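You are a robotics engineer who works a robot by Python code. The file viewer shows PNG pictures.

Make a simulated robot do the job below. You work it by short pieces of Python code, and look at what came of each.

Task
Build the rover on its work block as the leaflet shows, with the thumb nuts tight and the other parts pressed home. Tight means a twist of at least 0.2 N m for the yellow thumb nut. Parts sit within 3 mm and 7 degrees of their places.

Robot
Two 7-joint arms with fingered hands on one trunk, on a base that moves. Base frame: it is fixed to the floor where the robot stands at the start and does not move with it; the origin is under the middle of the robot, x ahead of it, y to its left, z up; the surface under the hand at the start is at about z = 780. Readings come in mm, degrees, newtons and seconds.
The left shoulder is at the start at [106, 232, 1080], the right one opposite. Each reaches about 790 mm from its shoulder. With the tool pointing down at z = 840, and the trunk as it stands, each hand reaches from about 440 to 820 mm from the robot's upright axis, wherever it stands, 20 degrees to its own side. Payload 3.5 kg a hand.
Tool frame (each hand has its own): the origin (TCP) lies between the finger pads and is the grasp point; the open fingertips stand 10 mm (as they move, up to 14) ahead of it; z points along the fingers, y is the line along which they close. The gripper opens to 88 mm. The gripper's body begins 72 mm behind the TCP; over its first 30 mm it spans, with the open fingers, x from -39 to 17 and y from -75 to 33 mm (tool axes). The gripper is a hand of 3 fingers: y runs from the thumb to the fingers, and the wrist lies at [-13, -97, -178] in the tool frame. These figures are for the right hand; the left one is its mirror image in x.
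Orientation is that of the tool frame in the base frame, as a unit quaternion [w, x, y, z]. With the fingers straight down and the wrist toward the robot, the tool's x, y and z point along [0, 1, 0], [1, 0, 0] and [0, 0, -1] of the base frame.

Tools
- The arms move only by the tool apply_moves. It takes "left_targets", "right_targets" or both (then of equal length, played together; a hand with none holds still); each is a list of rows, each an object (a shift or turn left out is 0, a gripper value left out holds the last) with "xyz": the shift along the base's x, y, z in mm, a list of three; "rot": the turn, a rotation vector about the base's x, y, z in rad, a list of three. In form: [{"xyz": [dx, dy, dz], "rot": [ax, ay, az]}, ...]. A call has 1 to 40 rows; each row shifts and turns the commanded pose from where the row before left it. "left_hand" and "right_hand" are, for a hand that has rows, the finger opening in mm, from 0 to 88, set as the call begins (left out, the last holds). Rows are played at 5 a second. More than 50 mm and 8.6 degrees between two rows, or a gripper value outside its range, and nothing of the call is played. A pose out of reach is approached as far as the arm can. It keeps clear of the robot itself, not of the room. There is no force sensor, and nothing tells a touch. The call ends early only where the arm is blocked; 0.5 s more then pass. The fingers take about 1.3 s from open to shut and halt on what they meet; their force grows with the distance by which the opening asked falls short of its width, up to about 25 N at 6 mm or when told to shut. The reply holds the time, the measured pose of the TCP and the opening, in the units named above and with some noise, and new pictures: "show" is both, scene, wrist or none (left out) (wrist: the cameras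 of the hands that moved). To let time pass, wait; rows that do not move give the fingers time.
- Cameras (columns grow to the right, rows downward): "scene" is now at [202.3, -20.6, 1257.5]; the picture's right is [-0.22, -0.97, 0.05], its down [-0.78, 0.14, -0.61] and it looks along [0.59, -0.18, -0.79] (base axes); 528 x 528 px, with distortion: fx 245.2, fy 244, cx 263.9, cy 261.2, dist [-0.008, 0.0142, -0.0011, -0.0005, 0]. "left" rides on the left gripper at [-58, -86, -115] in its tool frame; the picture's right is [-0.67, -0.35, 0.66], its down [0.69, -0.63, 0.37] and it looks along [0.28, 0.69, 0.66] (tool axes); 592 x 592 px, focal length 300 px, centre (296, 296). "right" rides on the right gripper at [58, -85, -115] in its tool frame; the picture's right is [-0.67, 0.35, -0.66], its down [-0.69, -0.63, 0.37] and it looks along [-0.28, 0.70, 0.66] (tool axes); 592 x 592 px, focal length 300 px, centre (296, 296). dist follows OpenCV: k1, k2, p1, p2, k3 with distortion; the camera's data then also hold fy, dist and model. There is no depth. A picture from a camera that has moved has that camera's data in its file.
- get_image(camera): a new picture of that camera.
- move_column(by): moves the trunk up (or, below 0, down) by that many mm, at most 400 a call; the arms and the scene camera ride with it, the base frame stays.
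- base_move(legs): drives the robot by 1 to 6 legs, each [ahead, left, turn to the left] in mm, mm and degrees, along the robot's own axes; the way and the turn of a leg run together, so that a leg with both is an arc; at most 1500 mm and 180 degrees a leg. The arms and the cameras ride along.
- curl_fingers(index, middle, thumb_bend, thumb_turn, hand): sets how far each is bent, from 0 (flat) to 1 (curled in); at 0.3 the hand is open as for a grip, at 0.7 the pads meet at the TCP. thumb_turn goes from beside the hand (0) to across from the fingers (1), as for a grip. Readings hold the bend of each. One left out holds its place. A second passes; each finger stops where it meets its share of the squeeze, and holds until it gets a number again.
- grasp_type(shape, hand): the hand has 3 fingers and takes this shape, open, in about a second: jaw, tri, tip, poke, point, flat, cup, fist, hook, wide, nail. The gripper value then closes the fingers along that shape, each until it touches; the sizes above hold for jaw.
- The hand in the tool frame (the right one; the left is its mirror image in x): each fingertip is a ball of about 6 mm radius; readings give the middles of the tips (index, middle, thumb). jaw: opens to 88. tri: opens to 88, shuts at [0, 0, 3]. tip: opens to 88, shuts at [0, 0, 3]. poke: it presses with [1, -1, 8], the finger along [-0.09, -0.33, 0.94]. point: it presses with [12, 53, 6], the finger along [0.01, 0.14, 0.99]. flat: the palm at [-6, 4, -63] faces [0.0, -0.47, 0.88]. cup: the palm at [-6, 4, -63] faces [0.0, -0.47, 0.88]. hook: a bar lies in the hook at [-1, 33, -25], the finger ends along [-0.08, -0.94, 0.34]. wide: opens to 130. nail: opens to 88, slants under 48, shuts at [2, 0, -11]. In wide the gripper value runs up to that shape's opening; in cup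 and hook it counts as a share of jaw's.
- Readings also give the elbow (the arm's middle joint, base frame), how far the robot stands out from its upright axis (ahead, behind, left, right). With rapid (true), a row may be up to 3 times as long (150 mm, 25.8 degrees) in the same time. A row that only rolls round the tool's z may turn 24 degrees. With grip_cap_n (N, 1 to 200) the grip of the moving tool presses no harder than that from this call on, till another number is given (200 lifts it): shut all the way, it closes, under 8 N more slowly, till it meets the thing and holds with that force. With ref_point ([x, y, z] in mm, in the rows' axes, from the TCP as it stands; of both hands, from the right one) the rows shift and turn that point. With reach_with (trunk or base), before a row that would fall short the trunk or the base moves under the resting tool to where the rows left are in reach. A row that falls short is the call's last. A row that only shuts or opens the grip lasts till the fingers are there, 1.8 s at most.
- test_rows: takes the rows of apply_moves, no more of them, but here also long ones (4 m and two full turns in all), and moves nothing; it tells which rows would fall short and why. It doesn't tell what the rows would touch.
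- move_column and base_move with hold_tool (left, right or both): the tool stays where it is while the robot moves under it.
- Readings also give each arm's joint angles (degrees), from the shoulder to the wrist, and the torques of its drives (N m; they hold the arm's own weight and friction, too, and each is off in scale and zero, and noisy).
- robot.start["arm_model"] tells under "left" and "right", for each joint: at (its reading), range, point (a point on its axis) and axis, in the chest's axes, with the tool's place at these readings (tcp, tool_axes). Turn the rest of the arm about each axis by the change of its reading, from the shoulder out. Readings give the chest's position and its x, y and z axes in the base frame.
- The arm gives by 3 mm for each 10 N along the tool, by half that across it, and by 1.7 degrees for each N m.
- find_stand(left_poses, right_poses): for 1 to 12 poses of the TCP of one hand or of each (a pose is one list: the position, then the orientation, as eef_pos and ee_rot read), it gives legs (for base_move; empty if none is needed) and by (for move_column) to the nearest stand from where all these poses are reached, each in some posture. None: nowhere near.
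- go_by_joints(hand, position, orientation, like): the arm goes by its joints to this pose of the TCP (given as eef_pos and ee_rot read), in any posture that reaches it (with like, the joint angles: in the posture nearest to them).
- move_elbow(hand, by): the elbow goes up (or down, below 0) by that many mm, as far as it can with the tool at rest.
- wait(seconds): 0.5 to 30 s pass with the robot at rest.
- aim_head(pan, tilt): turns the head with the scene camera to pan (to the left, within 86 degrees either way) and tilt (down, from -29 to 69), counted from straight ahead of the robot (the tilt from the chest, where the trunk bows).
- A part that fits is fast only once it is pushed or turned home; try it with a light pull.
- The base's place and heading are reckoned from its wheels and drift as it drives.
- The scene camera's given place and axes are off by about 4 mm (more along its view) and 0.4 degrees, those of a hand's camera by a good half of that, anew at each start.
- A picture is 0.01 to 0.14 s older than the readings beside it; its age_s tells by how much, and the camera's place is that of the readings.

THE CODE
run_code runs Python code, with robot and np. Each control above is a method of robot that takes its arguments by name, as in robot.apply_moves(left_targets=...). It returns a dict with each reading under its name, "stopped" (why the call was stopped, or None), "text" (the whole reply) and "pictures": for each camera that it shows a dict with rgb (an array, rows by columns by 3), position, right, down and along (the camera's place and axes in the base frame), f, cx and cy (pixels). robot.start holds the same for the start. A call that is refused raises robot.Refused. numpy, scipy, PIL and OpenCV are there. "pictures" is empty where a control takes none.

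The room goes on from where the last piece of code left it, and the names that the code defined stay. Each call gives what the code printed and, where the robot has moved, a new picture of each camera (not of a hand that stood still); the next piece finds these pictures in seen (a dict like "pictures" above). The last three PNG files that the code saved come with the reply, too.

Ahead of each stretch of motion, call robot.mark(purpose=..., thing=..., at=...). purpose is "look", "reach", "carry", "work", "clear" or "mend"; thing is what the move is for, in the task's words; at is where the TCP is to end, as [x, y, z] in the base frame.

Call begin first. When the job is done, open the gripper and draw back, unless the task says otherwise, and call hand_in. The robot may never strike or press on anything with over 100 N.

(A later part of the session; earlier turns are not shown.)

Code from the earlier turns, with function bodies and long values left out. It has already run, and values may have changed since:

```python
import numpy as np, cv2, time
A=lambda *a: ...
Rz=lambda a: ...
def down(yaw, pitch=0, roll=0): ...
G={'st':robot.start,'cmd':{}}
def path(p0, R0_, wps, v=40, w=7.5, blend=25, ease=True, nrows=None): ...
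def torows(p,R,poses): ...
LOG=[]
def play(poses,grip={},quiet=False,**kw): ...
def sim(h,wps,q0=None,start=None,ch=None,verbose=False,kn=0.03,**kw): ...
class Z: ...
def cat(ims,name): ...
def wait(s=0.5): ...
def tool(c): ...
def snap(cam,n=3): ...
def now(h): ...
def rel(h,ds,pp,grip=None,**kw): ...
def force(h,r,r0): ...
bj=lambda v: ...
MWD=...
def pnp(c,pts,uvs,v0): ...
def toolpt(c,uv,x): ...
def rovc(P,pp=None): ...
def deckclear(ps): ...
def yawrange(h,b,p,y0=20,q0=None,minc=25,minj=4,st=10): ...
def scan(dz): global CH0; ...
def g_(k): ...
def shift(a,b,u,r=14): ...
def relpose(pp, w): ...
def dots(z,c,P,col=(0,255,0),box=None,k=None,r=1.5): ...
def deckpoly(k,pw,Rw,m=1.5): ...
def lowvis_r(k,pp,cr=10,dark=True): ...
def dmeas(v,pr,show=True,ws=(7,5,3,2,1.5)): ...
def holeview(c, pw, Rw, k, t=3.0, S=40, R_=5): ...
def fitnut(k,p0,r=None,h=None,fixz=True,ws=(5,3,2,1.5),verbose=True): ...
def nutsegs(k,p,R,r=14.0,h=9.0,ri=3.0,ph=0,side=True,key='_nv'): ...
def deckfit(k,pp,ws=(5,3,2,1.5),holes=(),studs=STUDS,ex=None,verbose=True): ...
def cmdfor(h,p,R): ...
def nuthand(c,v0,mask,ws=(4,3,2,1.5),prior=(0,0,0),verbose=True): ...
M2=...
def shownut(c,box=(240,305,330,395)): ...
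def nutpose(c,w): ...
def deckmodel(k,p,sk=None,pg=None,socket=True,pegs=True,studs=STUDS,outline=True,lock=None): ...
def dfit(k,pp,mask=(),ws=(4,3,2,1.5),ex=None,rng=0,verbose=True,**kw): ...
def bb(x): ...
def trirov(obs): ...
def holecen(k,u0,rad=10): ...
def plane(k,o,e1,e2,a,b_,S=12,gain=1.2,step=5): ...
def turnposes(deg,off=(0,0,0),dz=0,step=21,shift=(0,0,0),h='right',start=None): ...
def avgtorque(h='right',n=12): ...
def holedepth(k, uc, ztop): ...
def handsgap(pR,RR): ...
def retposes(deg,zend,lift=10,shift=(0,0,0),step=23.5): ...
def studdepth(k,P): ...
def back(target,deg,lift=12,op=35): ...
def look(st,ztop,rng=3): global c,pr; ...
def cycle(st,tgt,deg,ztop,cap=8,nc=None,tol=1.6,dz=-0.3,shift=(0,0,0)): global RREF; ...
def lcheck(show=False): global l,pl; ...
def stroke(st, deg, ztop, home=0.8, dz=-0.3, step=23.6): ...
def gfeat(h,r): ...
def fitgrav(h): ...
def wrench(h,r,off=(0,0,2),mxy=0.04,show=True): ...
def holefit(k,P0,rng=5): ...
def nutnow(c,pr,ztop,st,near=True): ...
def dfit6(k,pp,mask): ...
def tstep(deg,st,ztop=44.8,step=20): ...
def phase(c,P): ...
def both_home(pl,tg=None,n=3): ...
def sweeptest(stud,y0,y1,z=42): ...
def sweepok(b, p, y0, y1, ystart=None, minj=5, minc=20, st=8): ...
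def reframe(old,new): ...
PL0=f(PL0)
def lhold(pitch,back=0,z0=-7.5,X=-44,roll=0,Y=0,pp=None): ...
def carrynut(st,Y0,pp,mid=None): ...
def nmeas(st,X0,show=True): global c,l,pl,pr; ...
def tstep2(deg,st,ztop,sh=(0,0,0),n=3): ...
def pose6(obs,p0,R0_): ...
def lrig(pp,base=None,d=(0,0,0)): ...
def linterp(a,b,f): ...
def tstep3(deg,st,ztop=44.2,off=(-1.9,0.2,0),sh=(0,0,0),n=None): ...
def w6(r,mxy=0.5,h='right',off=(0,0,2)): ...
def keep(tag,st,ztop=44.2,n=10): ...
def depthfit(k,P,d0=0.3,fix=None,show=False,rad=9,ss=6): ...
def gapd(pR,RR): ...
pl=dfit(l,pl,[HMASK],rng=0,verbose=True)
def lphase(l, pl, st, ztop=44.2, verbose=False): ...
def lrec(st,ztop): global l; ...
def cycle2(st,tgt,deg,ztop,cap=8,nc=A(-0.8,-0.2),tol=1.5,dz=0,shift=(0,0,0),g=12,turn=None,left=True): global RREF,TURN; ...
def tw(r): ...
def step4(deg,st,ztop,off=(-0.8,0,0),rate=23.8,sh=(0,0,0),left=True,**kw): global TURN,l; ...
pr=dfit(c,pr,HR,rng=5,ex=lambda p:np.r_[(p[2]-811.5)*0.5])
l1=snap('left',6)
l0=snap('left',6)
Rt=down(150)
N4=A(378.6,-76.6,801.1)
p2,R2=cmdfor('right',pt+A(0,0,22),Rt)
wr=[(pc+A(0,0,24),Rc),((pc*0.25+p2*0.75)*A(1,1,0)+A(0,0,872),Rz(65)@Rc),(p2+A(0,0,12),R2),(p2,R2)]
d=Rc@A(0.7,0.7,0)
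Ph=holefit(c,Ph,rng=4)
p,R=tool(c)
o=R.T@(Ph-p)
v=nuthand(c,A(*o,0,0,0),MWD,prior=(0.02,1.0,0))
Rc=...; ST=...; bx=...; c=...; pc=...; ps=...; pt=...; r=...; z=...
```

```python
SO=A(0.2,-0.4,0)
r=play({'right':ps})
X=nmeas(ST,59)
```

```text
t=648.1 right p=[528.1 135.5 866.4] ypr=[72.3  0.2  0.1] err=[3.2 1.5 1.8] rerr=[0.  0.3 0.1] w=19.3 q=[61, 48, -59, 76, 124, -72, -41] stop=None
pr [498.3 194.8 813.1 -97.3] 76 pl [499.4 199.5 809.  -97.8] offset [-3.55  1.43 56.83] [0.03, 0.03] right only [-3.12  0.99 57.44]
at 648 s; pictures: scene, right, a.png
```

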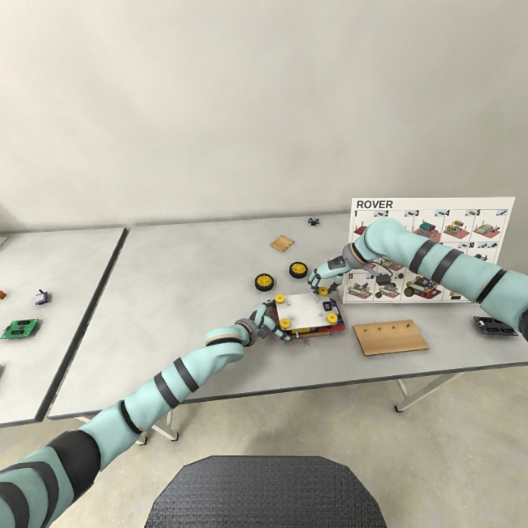

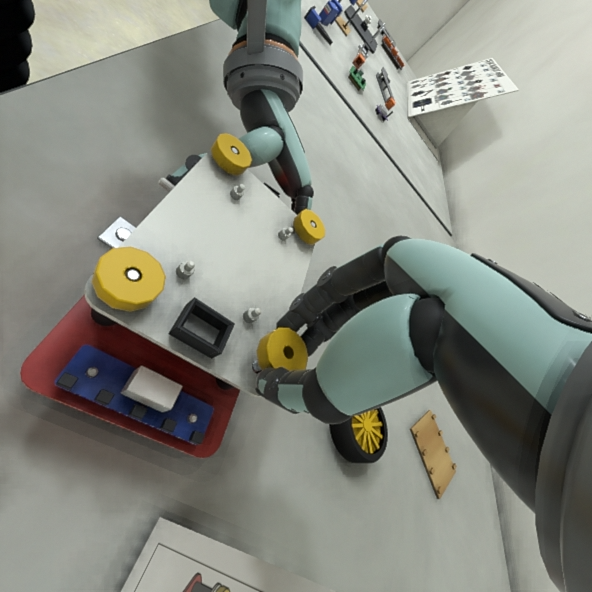

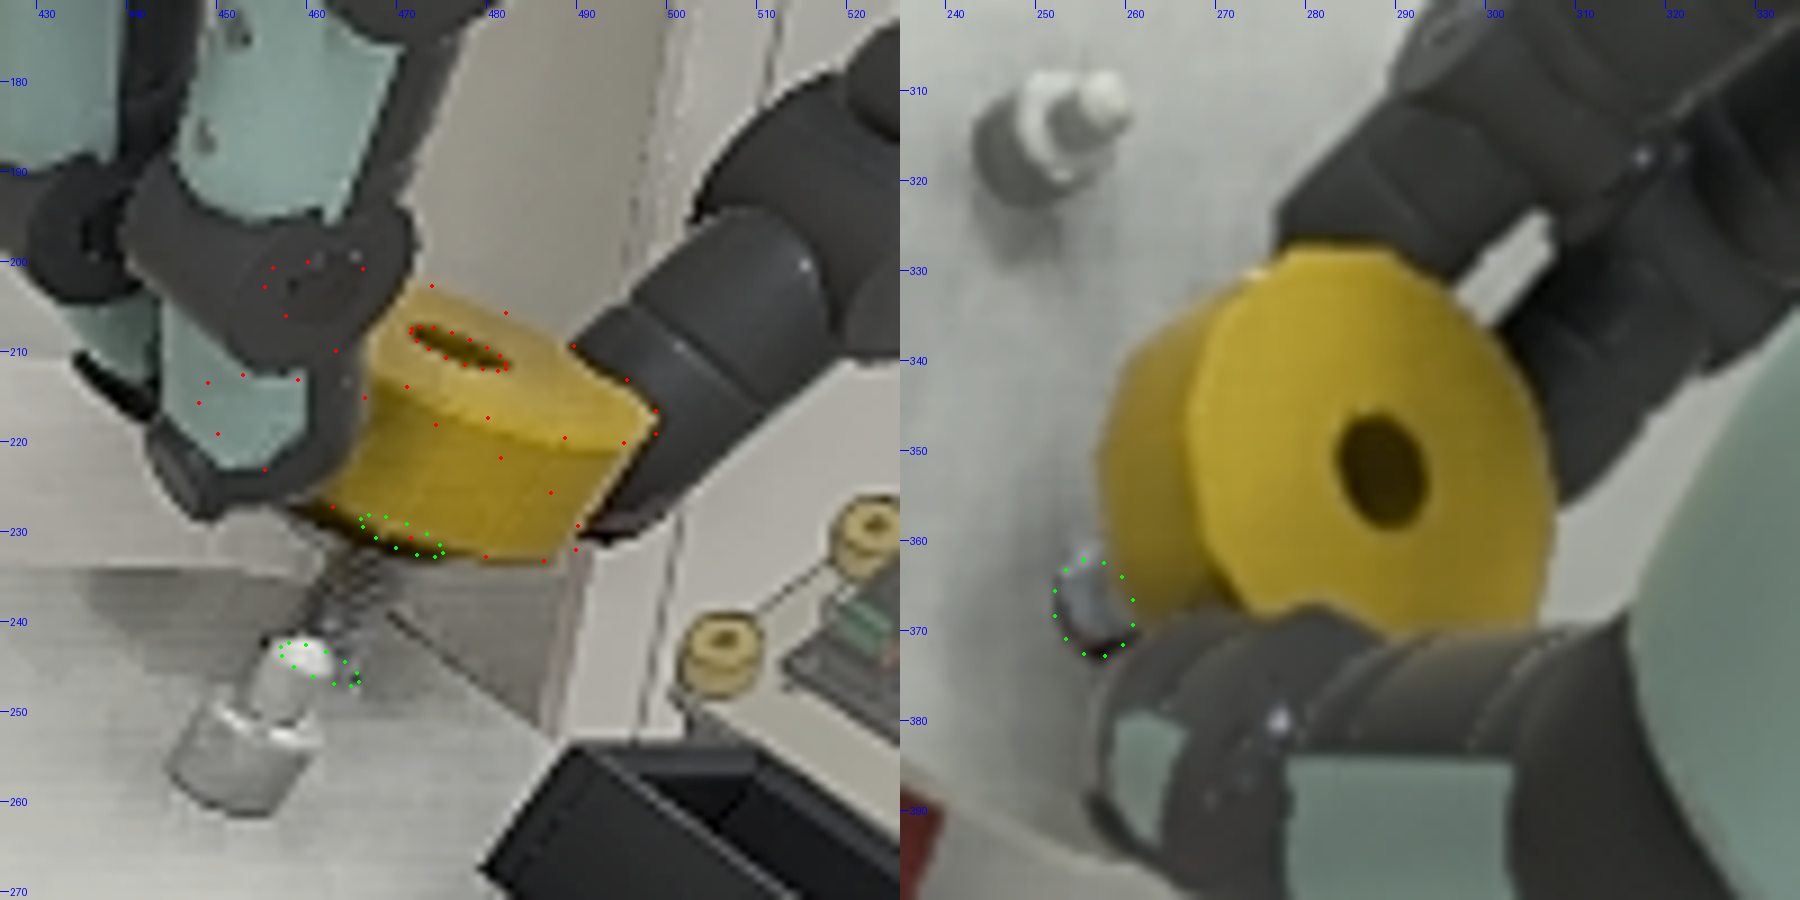

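```python
SO=A(-0.4,-0.6,0)
r=rel('right',[(1.4,-0.8,-0.5),(2.8,-1.5,-1.2)],pr)
X=nmeas(ST,55.6)
```

```text
t=648.8 right p=[524.5 133.1 864.2] ypr=[72.3  0.1  0. ] err=[1.5 1.7 0.8] rerr=[-0.1  0.2  0.1] w=19.3 q=[61, 49, -59, 77, 124, -71, -41] stop=None
pr [497.8 194.2 811.4 -97.3] 75 pl [499.5 199.6 809.  -97.8] offset [-0.72 -1.06 56.11] [0.01, 0.01] right only [-0.21 -1.57 56.89]
at 649 s; pictures: scene, right, a.png
```

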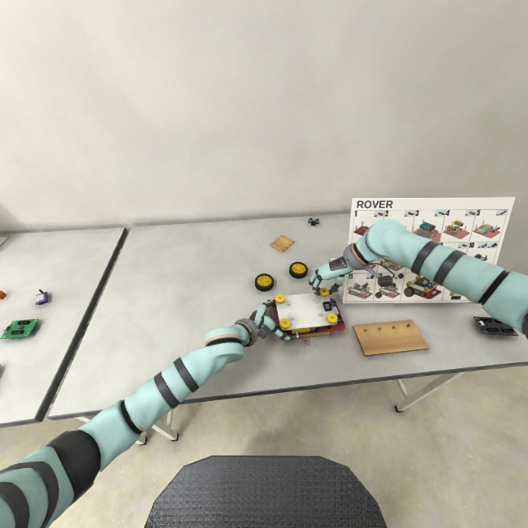

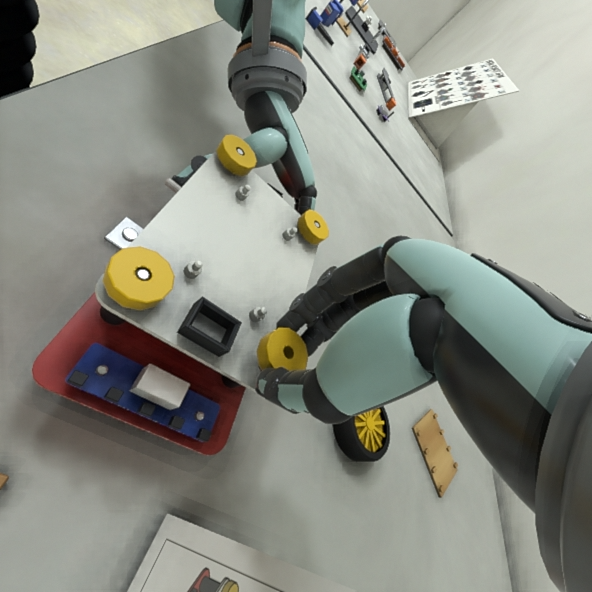

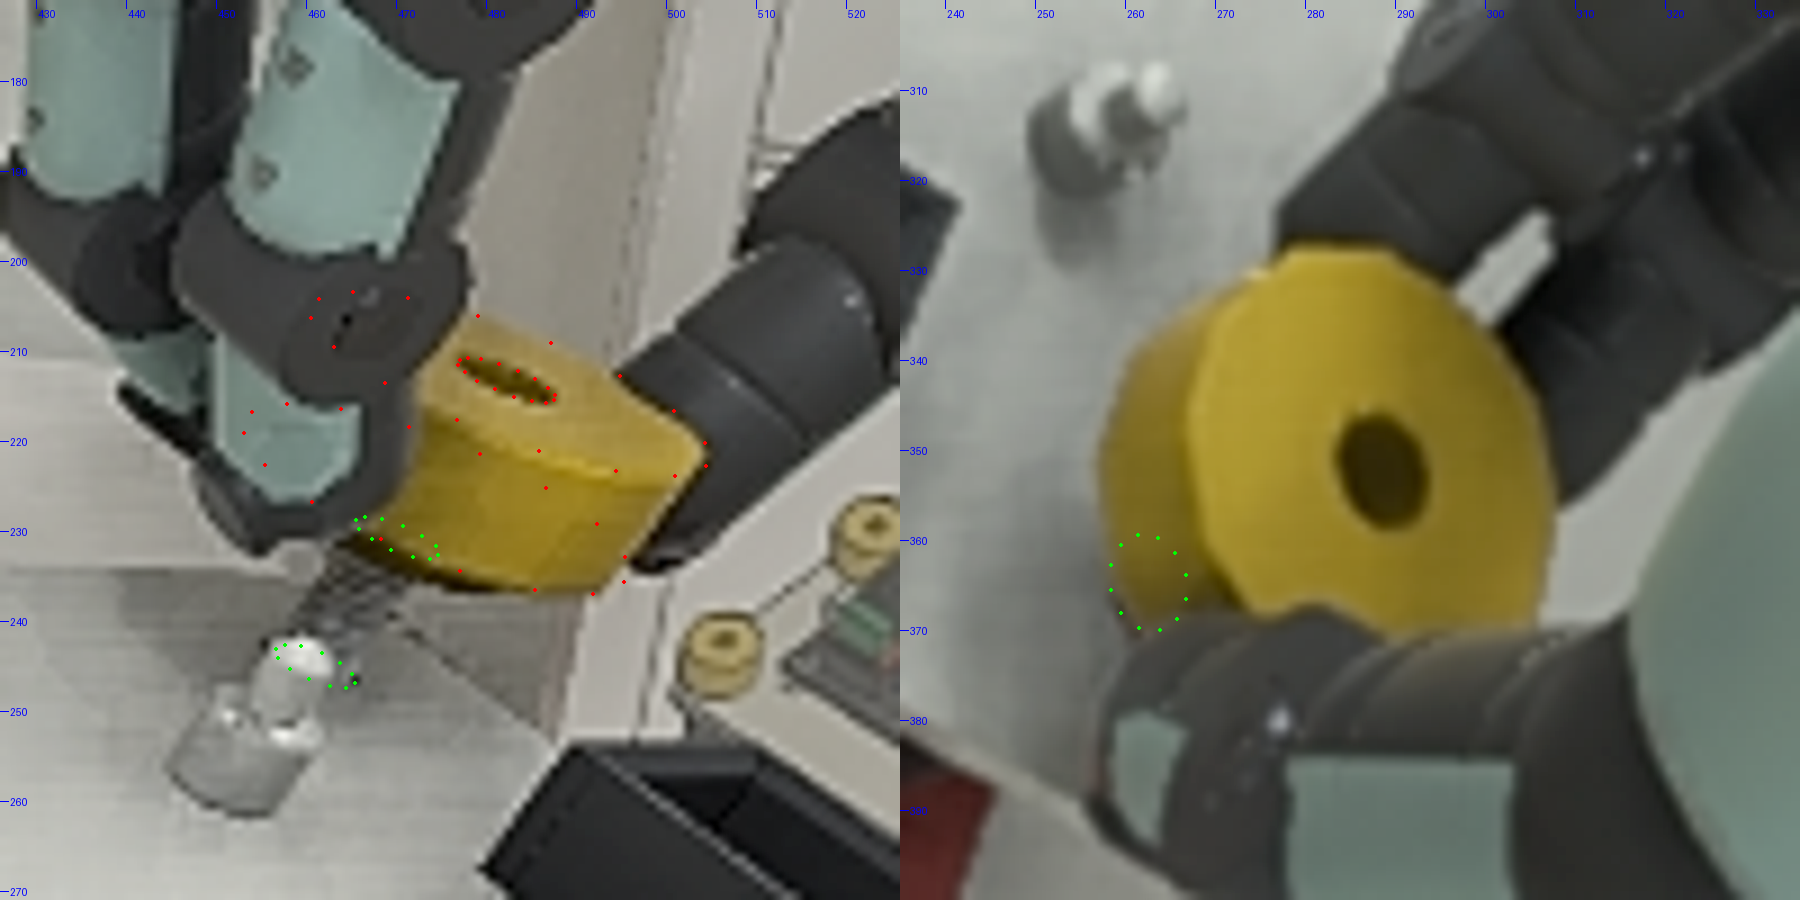

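```python
r0=G['st']
r=rel('right',[(0.5,0.8,-0.6),(0.5,0.8,-1.6),(0.5,0.8,-3.2),(0.5,0.8,-4.8)],pr);print(force('right',r,r0));wrench('right',r)
X=nmeas(ST,51.3)
```

```text
t=650.3 right p=[525.1 132.9 859.8] ypr=[72.3  0.1 -0. ] err=[1.3 2.  1.2] rerr=[-0.1  0.2  0.1] w=18.3 q=[61, 49, -60, 76, 125, -70, -42] stop=None
[-1.2 -1.   0.2]
650.3 F tool [ 1.  -1.5 -0.2] twist 0.012 +- 0.04 res [-0.9 -0.3  0.5  0.2 -0.3 -0.1  0.1]
pr [498.4 194.7 811.5 -97.3] 76 pl [499.4 199.5 809.  -97.9] offset [ 0.37 -1.74 52.38] right only right only [ 0.37 -1.74 52.38]
at 650 s; pictures: scene, right, a.png
```

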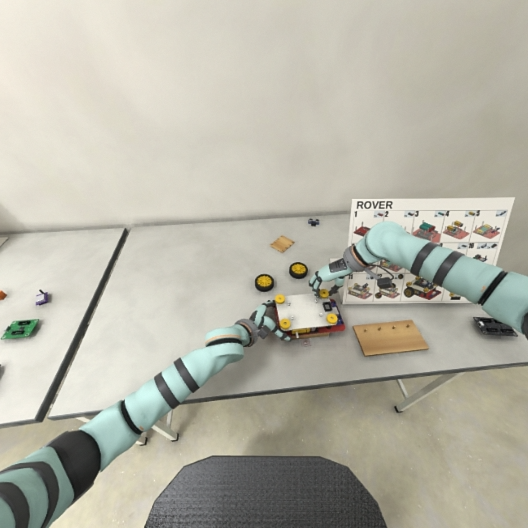

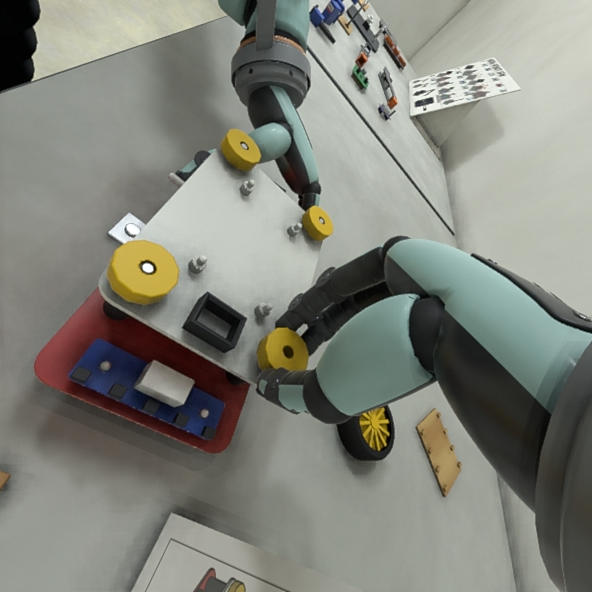

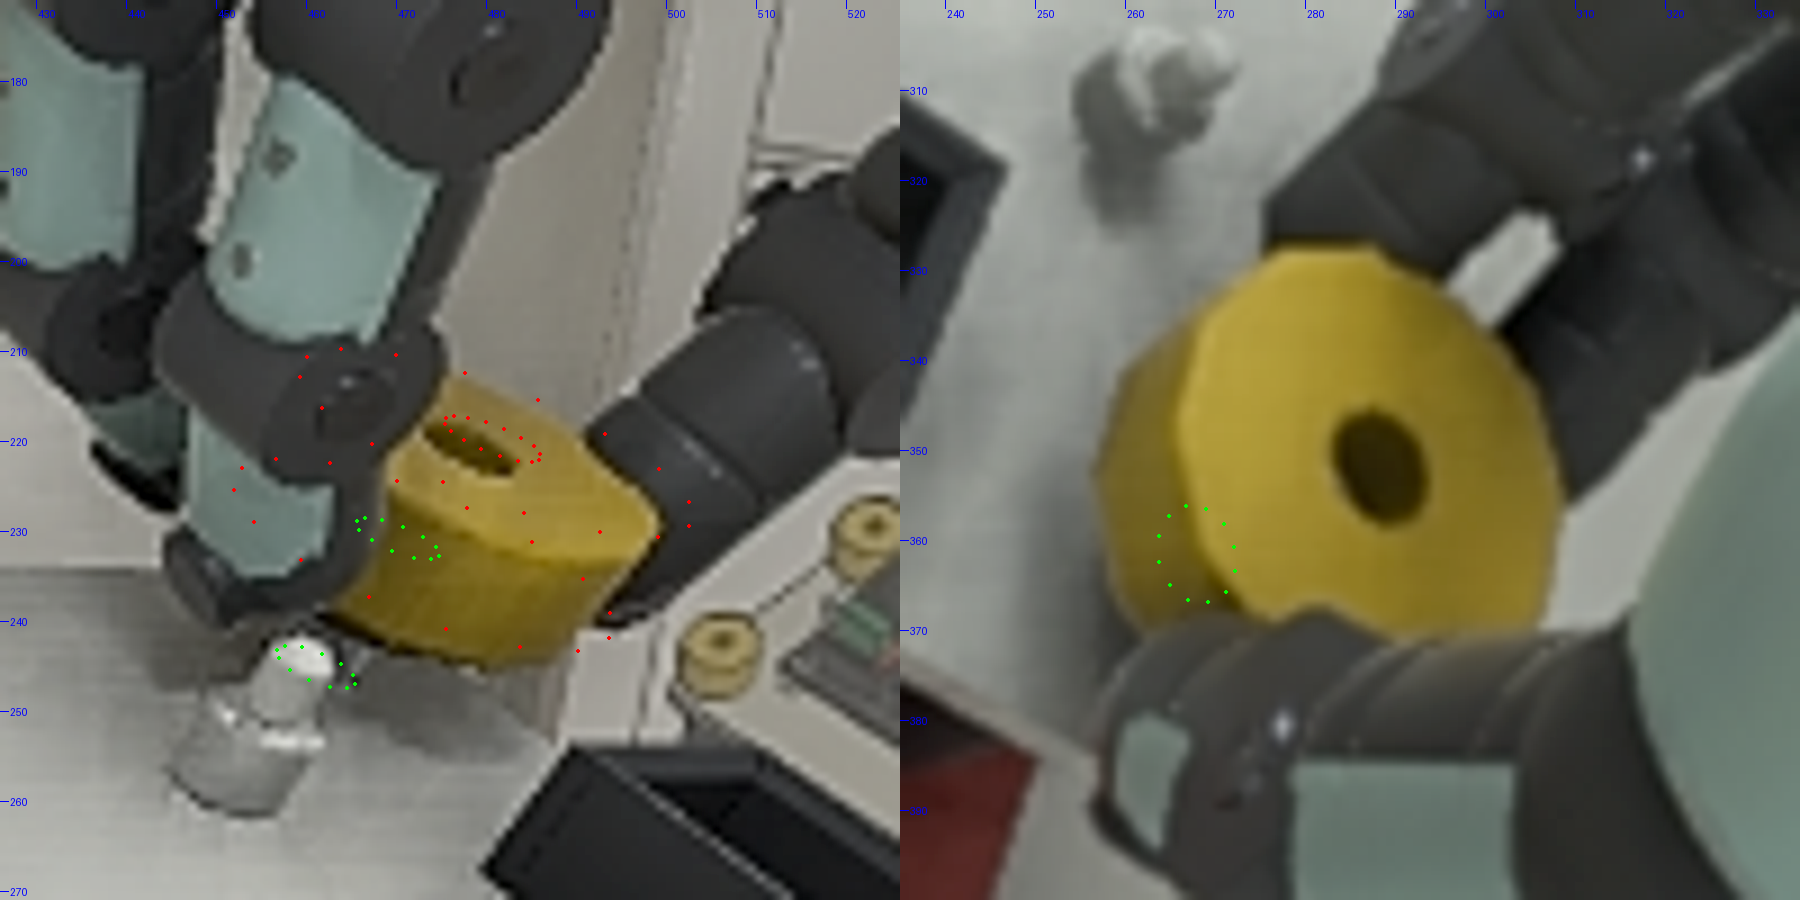

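```python
r=rel('right',[(0,0.8,-0.3),(0,1.3,-1.6),(0,1.3,-3.2)],pr);print(force('right',r,r0));wrench('right',r)
o,dep=look(ST,48);v=nuthand(c,A(*o,0,0,0),M2,prior=(0.3,0.02,0))
l=snap('left',4)
cat([Z(l,(426,170,526,270),9,1.2).im,Z(c,(235,300,335,400),9,1.2).im],'a.png')
```

```text
t=651.2 right p=[525.3 132.  855.4] ypr=[72.4  0.2  0.1] err=[0.2 1.4 0. ] rerr=[-0.   0.3  0.1] w=19.0 q=[61, 48, -60, 75, 125, -70, -43] stop=None
[-0.1 -1.9 -4.3]
651.2 F tool [-0.1 -2.4  3.6] twist -0.018 +- 0.04 res [-0.8 -2.6  1.6 -0.7 -1.  -1.1  0.5]
  pr [497.8 193.7 810.3 -97.3] nut in tool [-0.6  1.5 -2.9] depth (np.float64(5.07), 47) tq [-0.31, -0.36, -0.07]
nut in hand [-0.59  1.56 -2.92 -1.18 -0.24  0.57] score 0.56 n 45
at 651 s; pictures: scene, right, a.png
```

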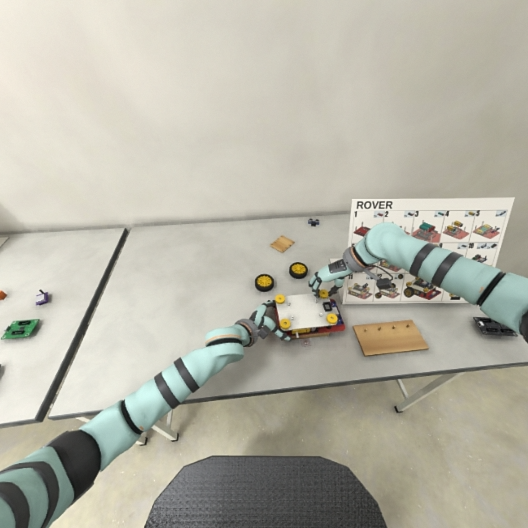

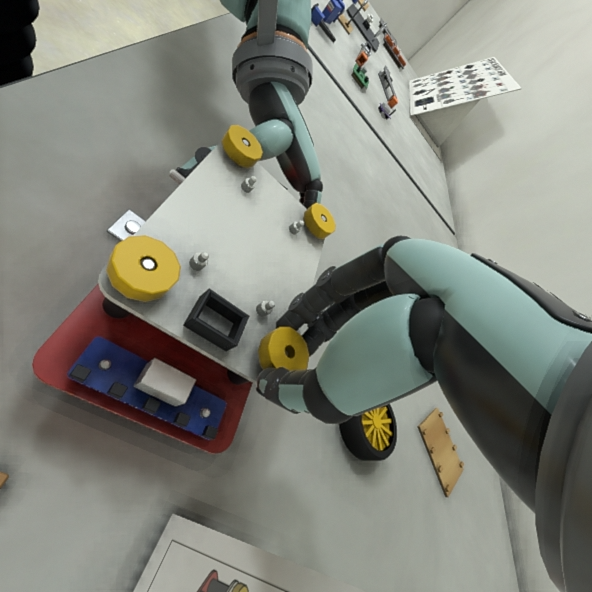

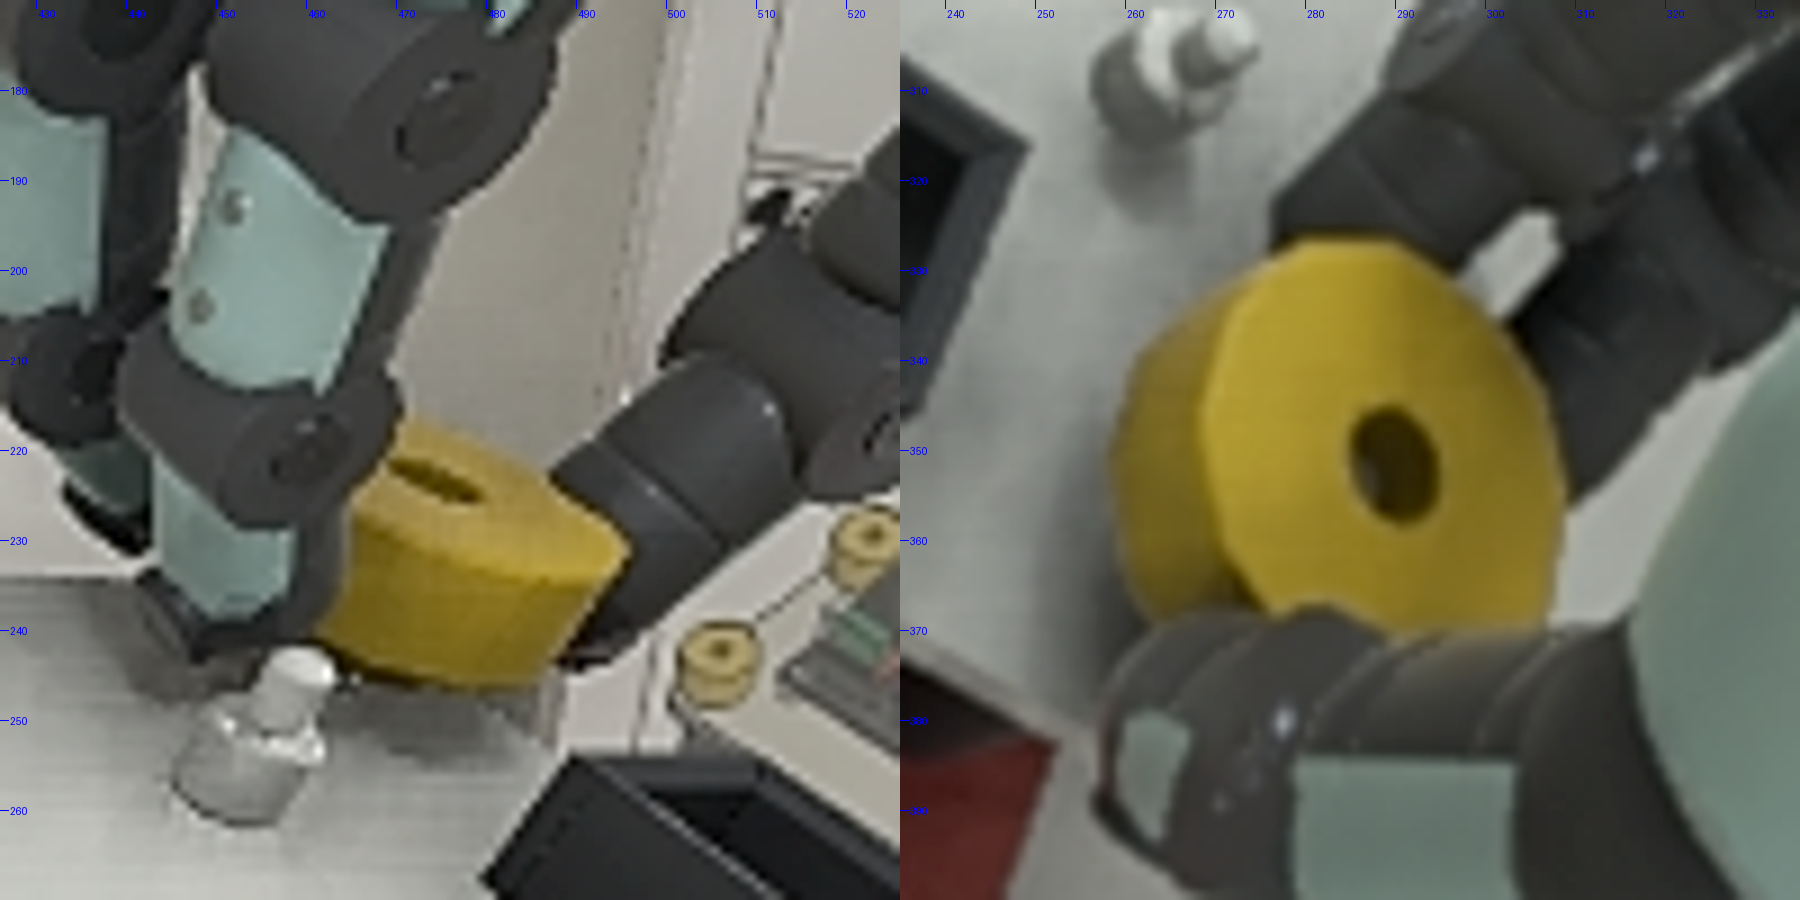

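```python
robot.mark(purpose='work',thing='thumb nut',at=list(now('right')[0]))
pc,Rc=G['cmd']['right'];p1=pc+Rc@A(0.4,0.6,0.4)
r=play({'right':[(p1,Rc)]+turnposes(-172,off=(-0.6,0,0),dz=-0.8,step=22,start=(p1,Rc))},grip_cap_n=8);print(tw(r));TURN=172
o,dep=look(ST,47.4,rng=5);lcheck()
cat([Z(l,(426,170,526,270),9,1.2).im,Z(c,(235,300,335,400),9,1.2).im],'a.png')
```

```text
t=655.2 right p=[526.6 133.7 854.9] ypr=[-100.1   -0.2   -0.1] err=[0.6 2.6 0.6] rerr=[ 0.5 -0.2 -0.3] w=17.1 q=[109, 18, -136, 73, 131, -82, 174] stop=None
(np.float64(0.04), array([ 1.8,  0.9, -3.6]))
  pr [496.8 192.2 811.9 -96.2] nut in tool [-1.2 -0.3 -4.5] depth (np.float64(3.29), 85) tq [-0.85, -0.78, 0.09]
  pl [500.2 198.7 808.2 -97.5] off [ 2.3  1.8 -0.8] left tips [[-46.8, 55.5, -4.3], [-54.3, 47.3, -18.4], [-47.0, -54.2, -1.3]] err [-0.2  2.8  2.5]
at 655 s; pictures: scene, right, a.png
```

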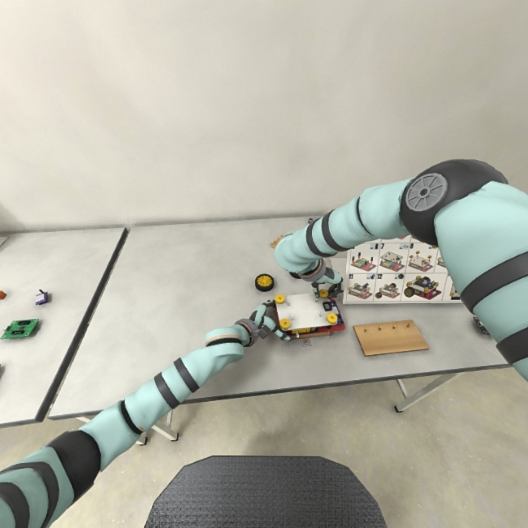

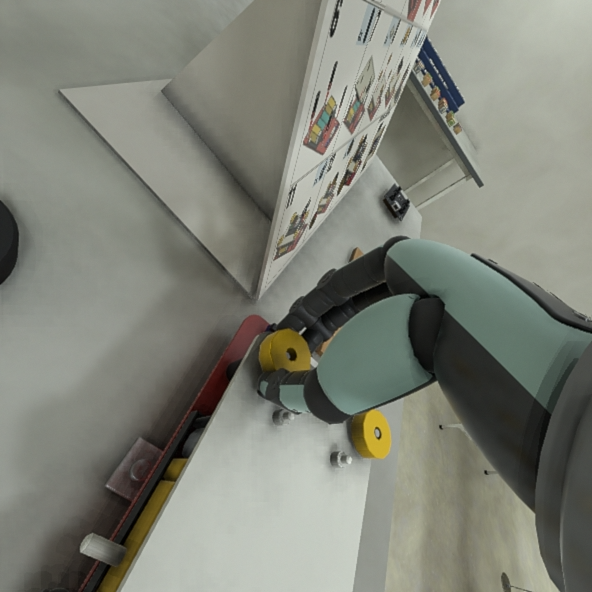

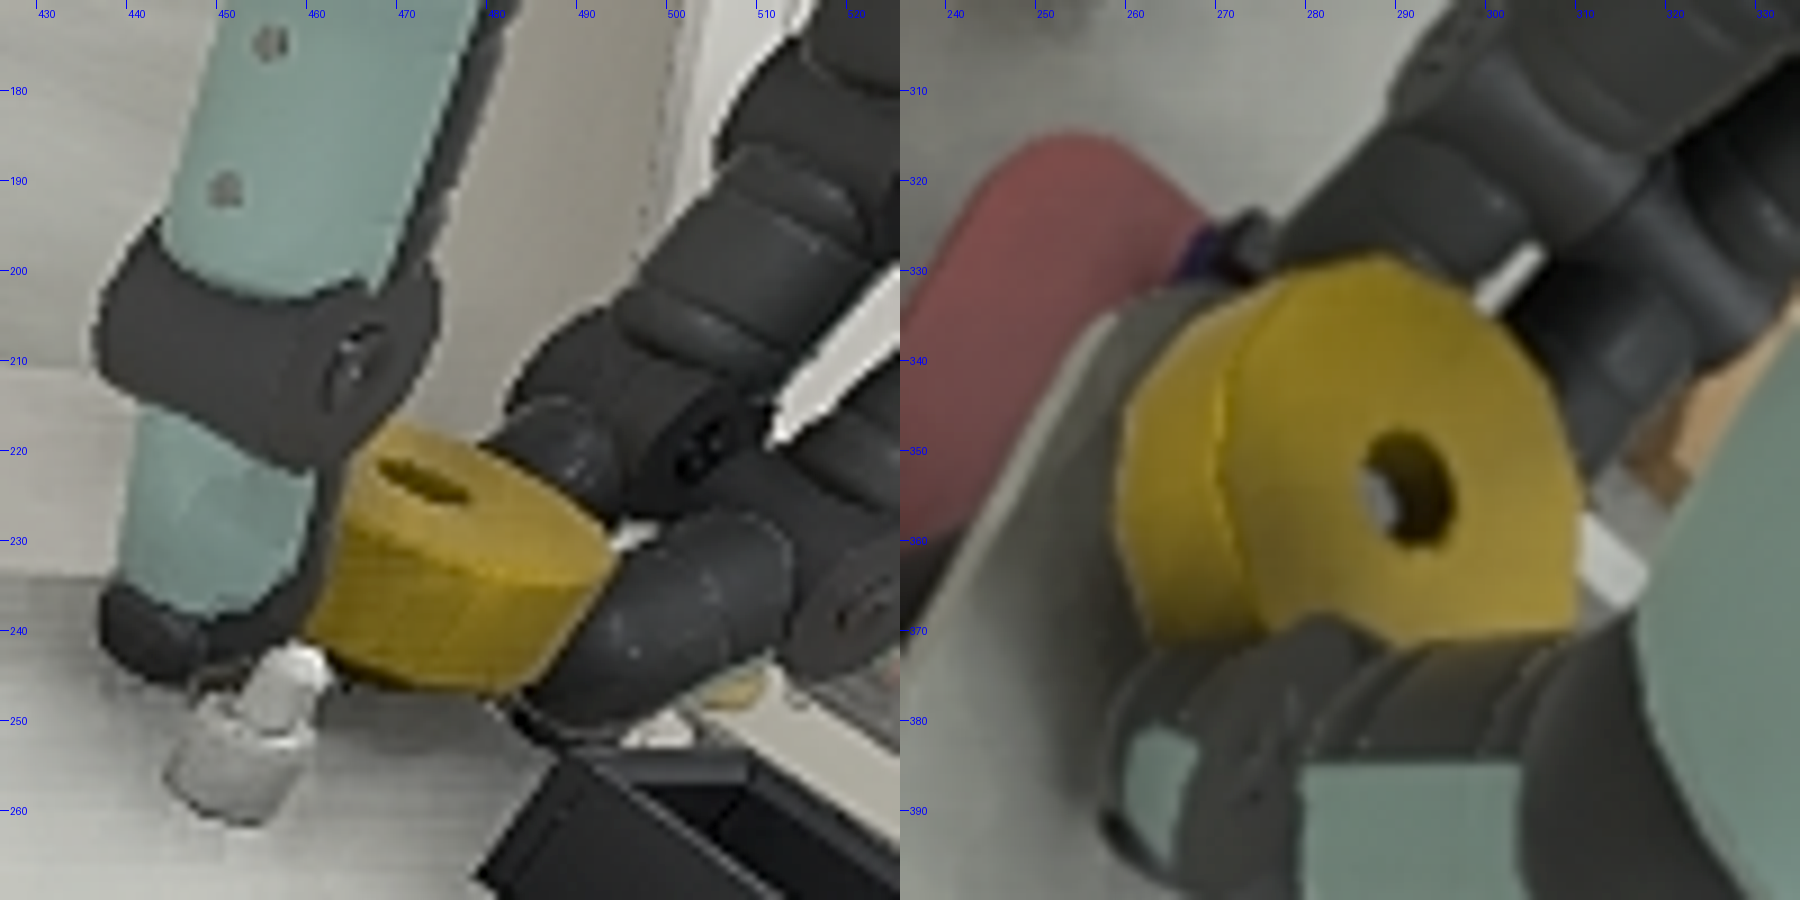

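```python
tg4=p1.copy();tg4[2]=854.3
tg4,dep=cycle2(ST,tg4,172,47.4,left=False)
tg4,dep=cycle2(ST,tg4,172,46.9,left=False);lcheck();print(tg4)
```

```text
t=658.1 right p=[525.  133.4 853.2] ypr=[72.4 -0.1 -0.3] err=[ 0.1  2.  -1.1] rerr=[-0.4 -0.   0.2] w=35.2 q=[100, 44, -132, 75, -6, 41, 65] stop=None
  pr [497.7 195.7 810.4 -97. ] nut in tool [-1.   2.6 -4.6] depth (np.float64(5.19), 47) tq [0.46, 0.11, -0.06]
t=658.7 right p=[526.4 135.4 854.1] ypr=[72.2 -0.2 -0.3] err=[ 0.5  1.4 -0.2] rerr=[-0.4  0.   0. ] w=35.2 q=[100, 44, -132, 75, -6, 41, 65] stop=None
  pr [498.2 194.9 810.9 -97. ] nut in tool [-1.  -0.5 -4.2] depth (np.float64(3.61), 50) tq [0.35, 0.09, 0.0]
t=662.1 right p=[527.9 134.8 853.4] ypr=[-99.7   0.   -0.2] err=[ 0.4  1.6 -0.9] rerr=[0.3 0.  0.1] w=15.5 q=[109, 17, -136, 72, 132, -81, 173] stop=None
662.1 F tool [ 1.   1.1 -0.6] twist -0.022 +- 0.039 res [-4.3  1.5  1.7 -2.8  0.6 -1.  -0.3]
  pr [498.6 194.  811.6 -95.2] nut in tool [ 0.1  0.6 -5.1] depth (np.float64(2.87), 82) tq [-0.55, -0.64, -0.01]
t=665.0 right p=[527.5 135.2 853.8] ypr=[72.5  0.1 -0.1] err=[ 1.5  1.3 -0.6] rerr=[-0.1  0.1  0.2] w=34.3 q=[100, 44, -132, 75, -6, 42, 64] stop=None
  pr [500.4 195.  811.4 -96.2] nut in tool [-2.8  0.9 -4.5] depth (np.float64(3.14), 49) tq [0.43, 0.09, -0.02]
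t=665.4 right p=[528.9 135.  853.9] ypr=[72.2  0.1 -0.1] err=[ 0.7  0.6 -0.4] rerr=[-0.1  0.1  0. ] w=34.3 q=[100, 44, -132, 74, -6, 42, 64] stop=None
  pr [499.8 194.7 810.8 -96.3] nut in tool [-0.9  0.1 -3.8] depth (np.float64(3.06), 54) tq [0.35, 0.1, -0.03]
t=668.6 right p=[531.  135.6 853.5] ypr=[-99.6  -0.2   0. ] err=[ 1.3  1.9 -0.8] rerr=[ 0.4 -0.2  0.2] w=14.5 q=[108, 17, -136, 71, 131, -82, 173] stop=None
668.6 F tool [-0.9 -0.  -2.5] twist 0.103 +- 0.039 res [-1.6  3.   1.  -0.3  0.1  0.1 -0.3]
  pr [500.  192.9 811.4 -96.1] nut in tool [-1.8  2.2 -4.3] depth (np.float64(2.44), 127) tq [-0.22, -0.56, 0.04]
  pl [502.7 197.2 808.3 -96.5] off [ 3.3  4.5 -0.7] left tips [[-45.8, 55.2, -4.3], [-53.5, 47.0, -18.4], [-48.0, -54.5, -1.0]] err [1.1 1.5 2.7]
[528.24 134.41 854.33]
at 669 s; pictures: scene, right
```

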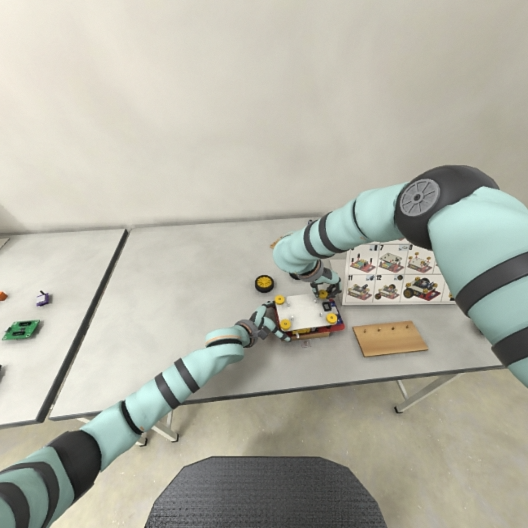

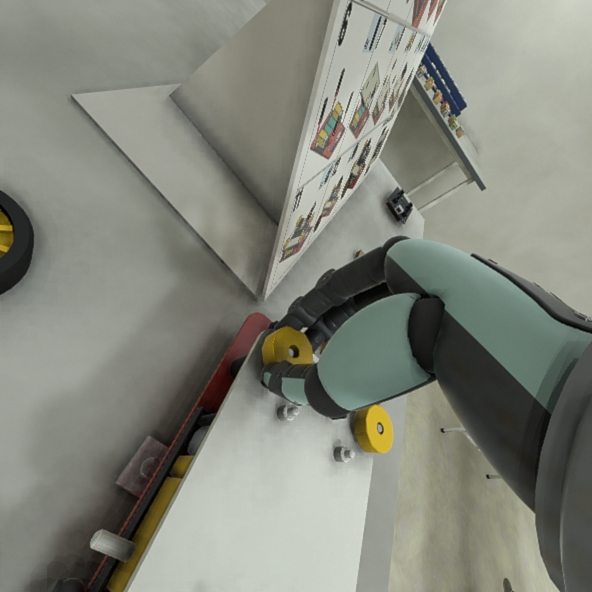

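```python
def cycle3(st,deg,ztop,cap=8,nc=A(-0.8,-0.1),home=0.6,mx=3.2,g=13,zc=None):
    # regrip target follows the rover as the left camera sees it
    global tg4,plref
    tg=tg4+(rovc((*st,0),pl)-rovc((*st,0),plref))*A(1,1,0)*RELK
    if zc: tg[2]=zc
    d=(rovc((*st,0),PL0)-rovc((*st,0),pl))*A(1,1,0)*home;d*=min(1,mx/np.linalg.norm(d));d+=A(-1.6,0,0)
    plref=pl.copy();tg4,dep=cycle2(st,tg,deg,ztop,cap=cap,nc=nc,shift=d,g=g,left=False,tol=1.8);lcheck();return dep
RELK=1.0
plref=pl.copy();tg4=tg4+A(1.6,-1.2,0)
dep=cycle3(ST,172,46.4)
dep=cycle3(ST,172,45.9)
```

```text
t=671.4 right p=[530.  134.5 852.8] ypr=[72.4 -0.  -0.2] err=[ 0.2  1.3 -1.5] rerr=[-0.3  0.   0.2] w=35.2 q=[99, 44, -131, 74, -8, 42, 65] stop=None
  pr [499.5 194.6 810.3 -96. ] nut in tool [ 0.4  0.4 -3.9] depth (np.float64(2.71), 54) tq [0.46, 0.07, -0.02]
t=674.8 right p=[527.9 134.6 854.2] ypr=[-99.7  -0.   -0.3] err=[ 1.2  1.  -0.2] rerr=[0.3 0.1 0. ] w=12.4 q=[109, 18, -136, 73, 131, -82, 173] stop=None
674.8 F tool [ 2.6 -0.9 -0.6] twist 0.02 +- 0.039 res [ 0.2  1.4 -0.2 -0.8  0.7  0.4 -0.5]
  pr [499.1 187.3 811.5 -94.6] nut in tool [ 1.7  0.6 -3.3] depth (np.float64(2.09), 90) tq [-0.59, -0.16, 0.05]
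  pl [503.  197.3 808.4 -96.1] off [ 3.2  4.7 -0.6] left tips [[-45.6, 55.3, -4.3], [-53.4, 47.2, -18.4], [-48.7, -54.4, -1.1]] err [1.2 1.9 2.8]
t=677.7 right p=[531.1 135.7 853.4] ypr=[72.4  0.1 -0.1] err=[ 0.4  2.2 -0.9] rerr=[-0.2  0.1  0.1] w=35.5 q=[100, 43, -132, 74, -6, 42, 65] stop=None
  pr [500.  189.4 810.8 -95.6] nut in tool [-0.3 -0.5 -3.3] depth (np.float64(2.19), 68) tq [0.43, 0.13, 0.0]
t=681.1 right p=[528.6 136.6 853.3] ypr=[-99.4  -0.2   0. ] err=[ 1.2  2.9 -1. ] rerr=[ 0.4 -0.2  0.4] w=13.3 q=[109, 18, -136, 73, 131, -81, 173] stop=None
681.1 F tool [1.4 0.6 2.5] twist -0.04 +- 0.039 res [-1.1  1.8  0.7 -0.3  0.1  0.  -0.2]
  pr [500.1 183.4 811.1 -94.9] nut in tool [ 2.6  1.6 -3.2] depth (np.float64(1.73), 81) tq [-0.47, -0.23, -0.03]
  pl [503.3 197.4 808.3 -95.4] off [ 3.1  5.1 -0.7] left tips [[-45.2, 55.4, -4.4], [-53.0, 47.4, -18.5], [-48.1, -54.7, -0.5]] err [1.2 2.  2.7]
at 681 s; pictures: scene
```

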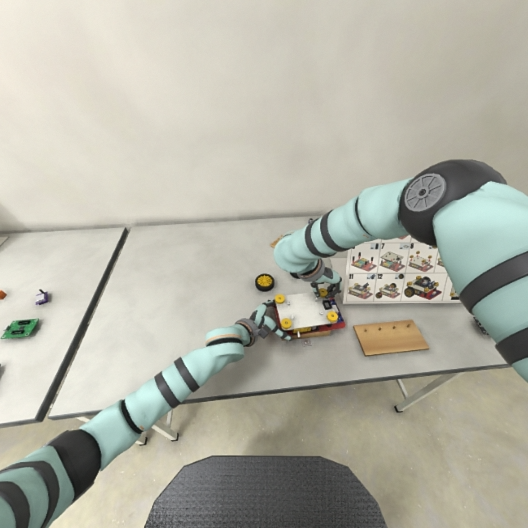

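```python
print(G['st']['right_fingertips'],G['st']['right_bend'])
for r in LOG:
    if 'right_fingertips' in r and r['t']>643: print(r['t'],r['right_gripper_width'],r['right_bend'],r['right_fingertips'])
cat([Z(l,(416,170,526,280),8,1.2).im,Z(c,(235,300,345,410),8,1.2).im],'a.png')
```

```text
[[6.0, 13.9, 4.5], [-8.5, 10.4, 3.2], [-1.0, -12.3, 2.2]] [0.62, 0.67, 0.63, 1.0]
643.6 21.5 [0.61, 0.62, 0.6, 1.0] [[5.1, 15.6, 3.1], [-8.4, 14.8, 2.6], [-1.2, -16.4, 1.6]]
644.8 21.0 [0.61, 0.62, 0.61, 1.0] [[5.1, 15.6, 3.1], [-8.4, 14.8, 2.6], [-0.3, -15.1, 2.2]]
648.1 19.3 [0.61, 0.63, 0.62, 1.0] [[5.1, 15.6, 3.1], [-8.9, 13.9, 2.5], [0.3, -16.4, 2.2]]
648.8 19.3 [0.61, 0.63, 0.62, 1.0] [[5.1, 15.6, 3.1], [-8.9, 13.9, 2.5], [0.3, -16.4, 2.2]]
650.3 18.3 [0.6, 0.63, 0.62, 1.0] [[6.1, 15.5, 3.6], [-9.7, 14.0, 2.9], [-0.9, -14.6, 2.5]]
651.2 19.0 [0.61, 0.63, 0.62, 1.0] [[5.8, 15.5, 2.6], [-9.9, 13.8, 2.4], [-0.9, -14.6, 2.5]]
655.2 17.1 [0.63, 0.64, 0.63, 1.0] [[5.8, 14.0, 2.7], [-9.3, 13.2, 3.7], [-2.2, -14.9, 1.9]]
658.1 35.2 [0.54, 0.54, 0.55, 1.0] [[4.7, 23.7, 3.1], [-9.2, 23.1, 3.1], [0.6, -23.7, 0.9]]
658.7 35.2 [0.54, 0.54, 0.55, 1.0] [[4.7, 23.7, 3.1], [-9.2, 23.1, 3.1], [0.6, -23.7, 0.9]]
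660.0 19.7 [0.62, 0.62, 0.62, 1.0] [[4.6, 15.7, 2.0], [-9.0, 15.4, 3.2], [-0.1, -17.4, 3.2]]
662.1 15.5 [0.63, 0.64, 0.63, 1.0] [[5.5, 14.0, 3.2], [-9.5, 13.3, 1.4], [-2.2, -12.9, 2.6]]
665.0 34.3 [0.54, 0.54, 0.57, 1.0] [[4.0, 24.1, 3.0], [-9.2, 23.0, 2.9], [0.3, -23.8, 1.8]]
665.4 34.3 [0.54, 0.54, 0.57, 1.0] [[4.0, 24.1, 3.0], [-9.2, 23.0, 2.9], [0.3, -23.8, 1.8]]
666.5 22.1 [0.61, 0.62, 0.6, 1.0] [[5.1, 16.0, 3.1], [-9.1, 16.1, 2.6], [-0.2, -16.2, 2.0]]
668.6 14.5 [0.63, 0.63, 0.64, 1.0] [[5.3, 12.8, 2.3], [-8.9, 13.9, 2.9], [-1.1, -11.3, 1.6]]
671.4 35.2 [0.54, 0.54, 0.53, 1.0] [[5.4, 23.6, 2.8], [-10.4, 23.0, 3.1], [0.3, -24.5, 1.9]]
672.7 18.0 [0.64, 0.66, 0.61, 1.0] [[4.7, 13.2, 3.4], [-9.6, 11.8, 1.9], [0.3, -13.6, 2.1]]
674.8 12.4 [0.64, 0.66, 0.64, 1.0] [[5.6, 11.5, 3.7], [-8.8, 11.3, 3.2], [-1.2, -13.0, 2.3]]
677.7 35.5 [0.54, 0.54, 0.53, 1.0] [[5.4, 22.9, 2.9], [-8.4, 23.2, 2.1], [0.1, -23.7, 1.9]]
679.0 23.1 [0.61, 0.61, 0.59, 1.0] [[5.2, 15.9, 2.7], [-9.5, 15.9, 4.0], [-0.1, -18.1, 1.8]]
681.1 13.3 [0.62, 0.67, 0.63, 1.0] [[6.0, 13.9, 4.5], [-8.5, 10.4, 3.2], [-1.0, -12.3, 2.2]]
at 681 s; pictures: a.png
```

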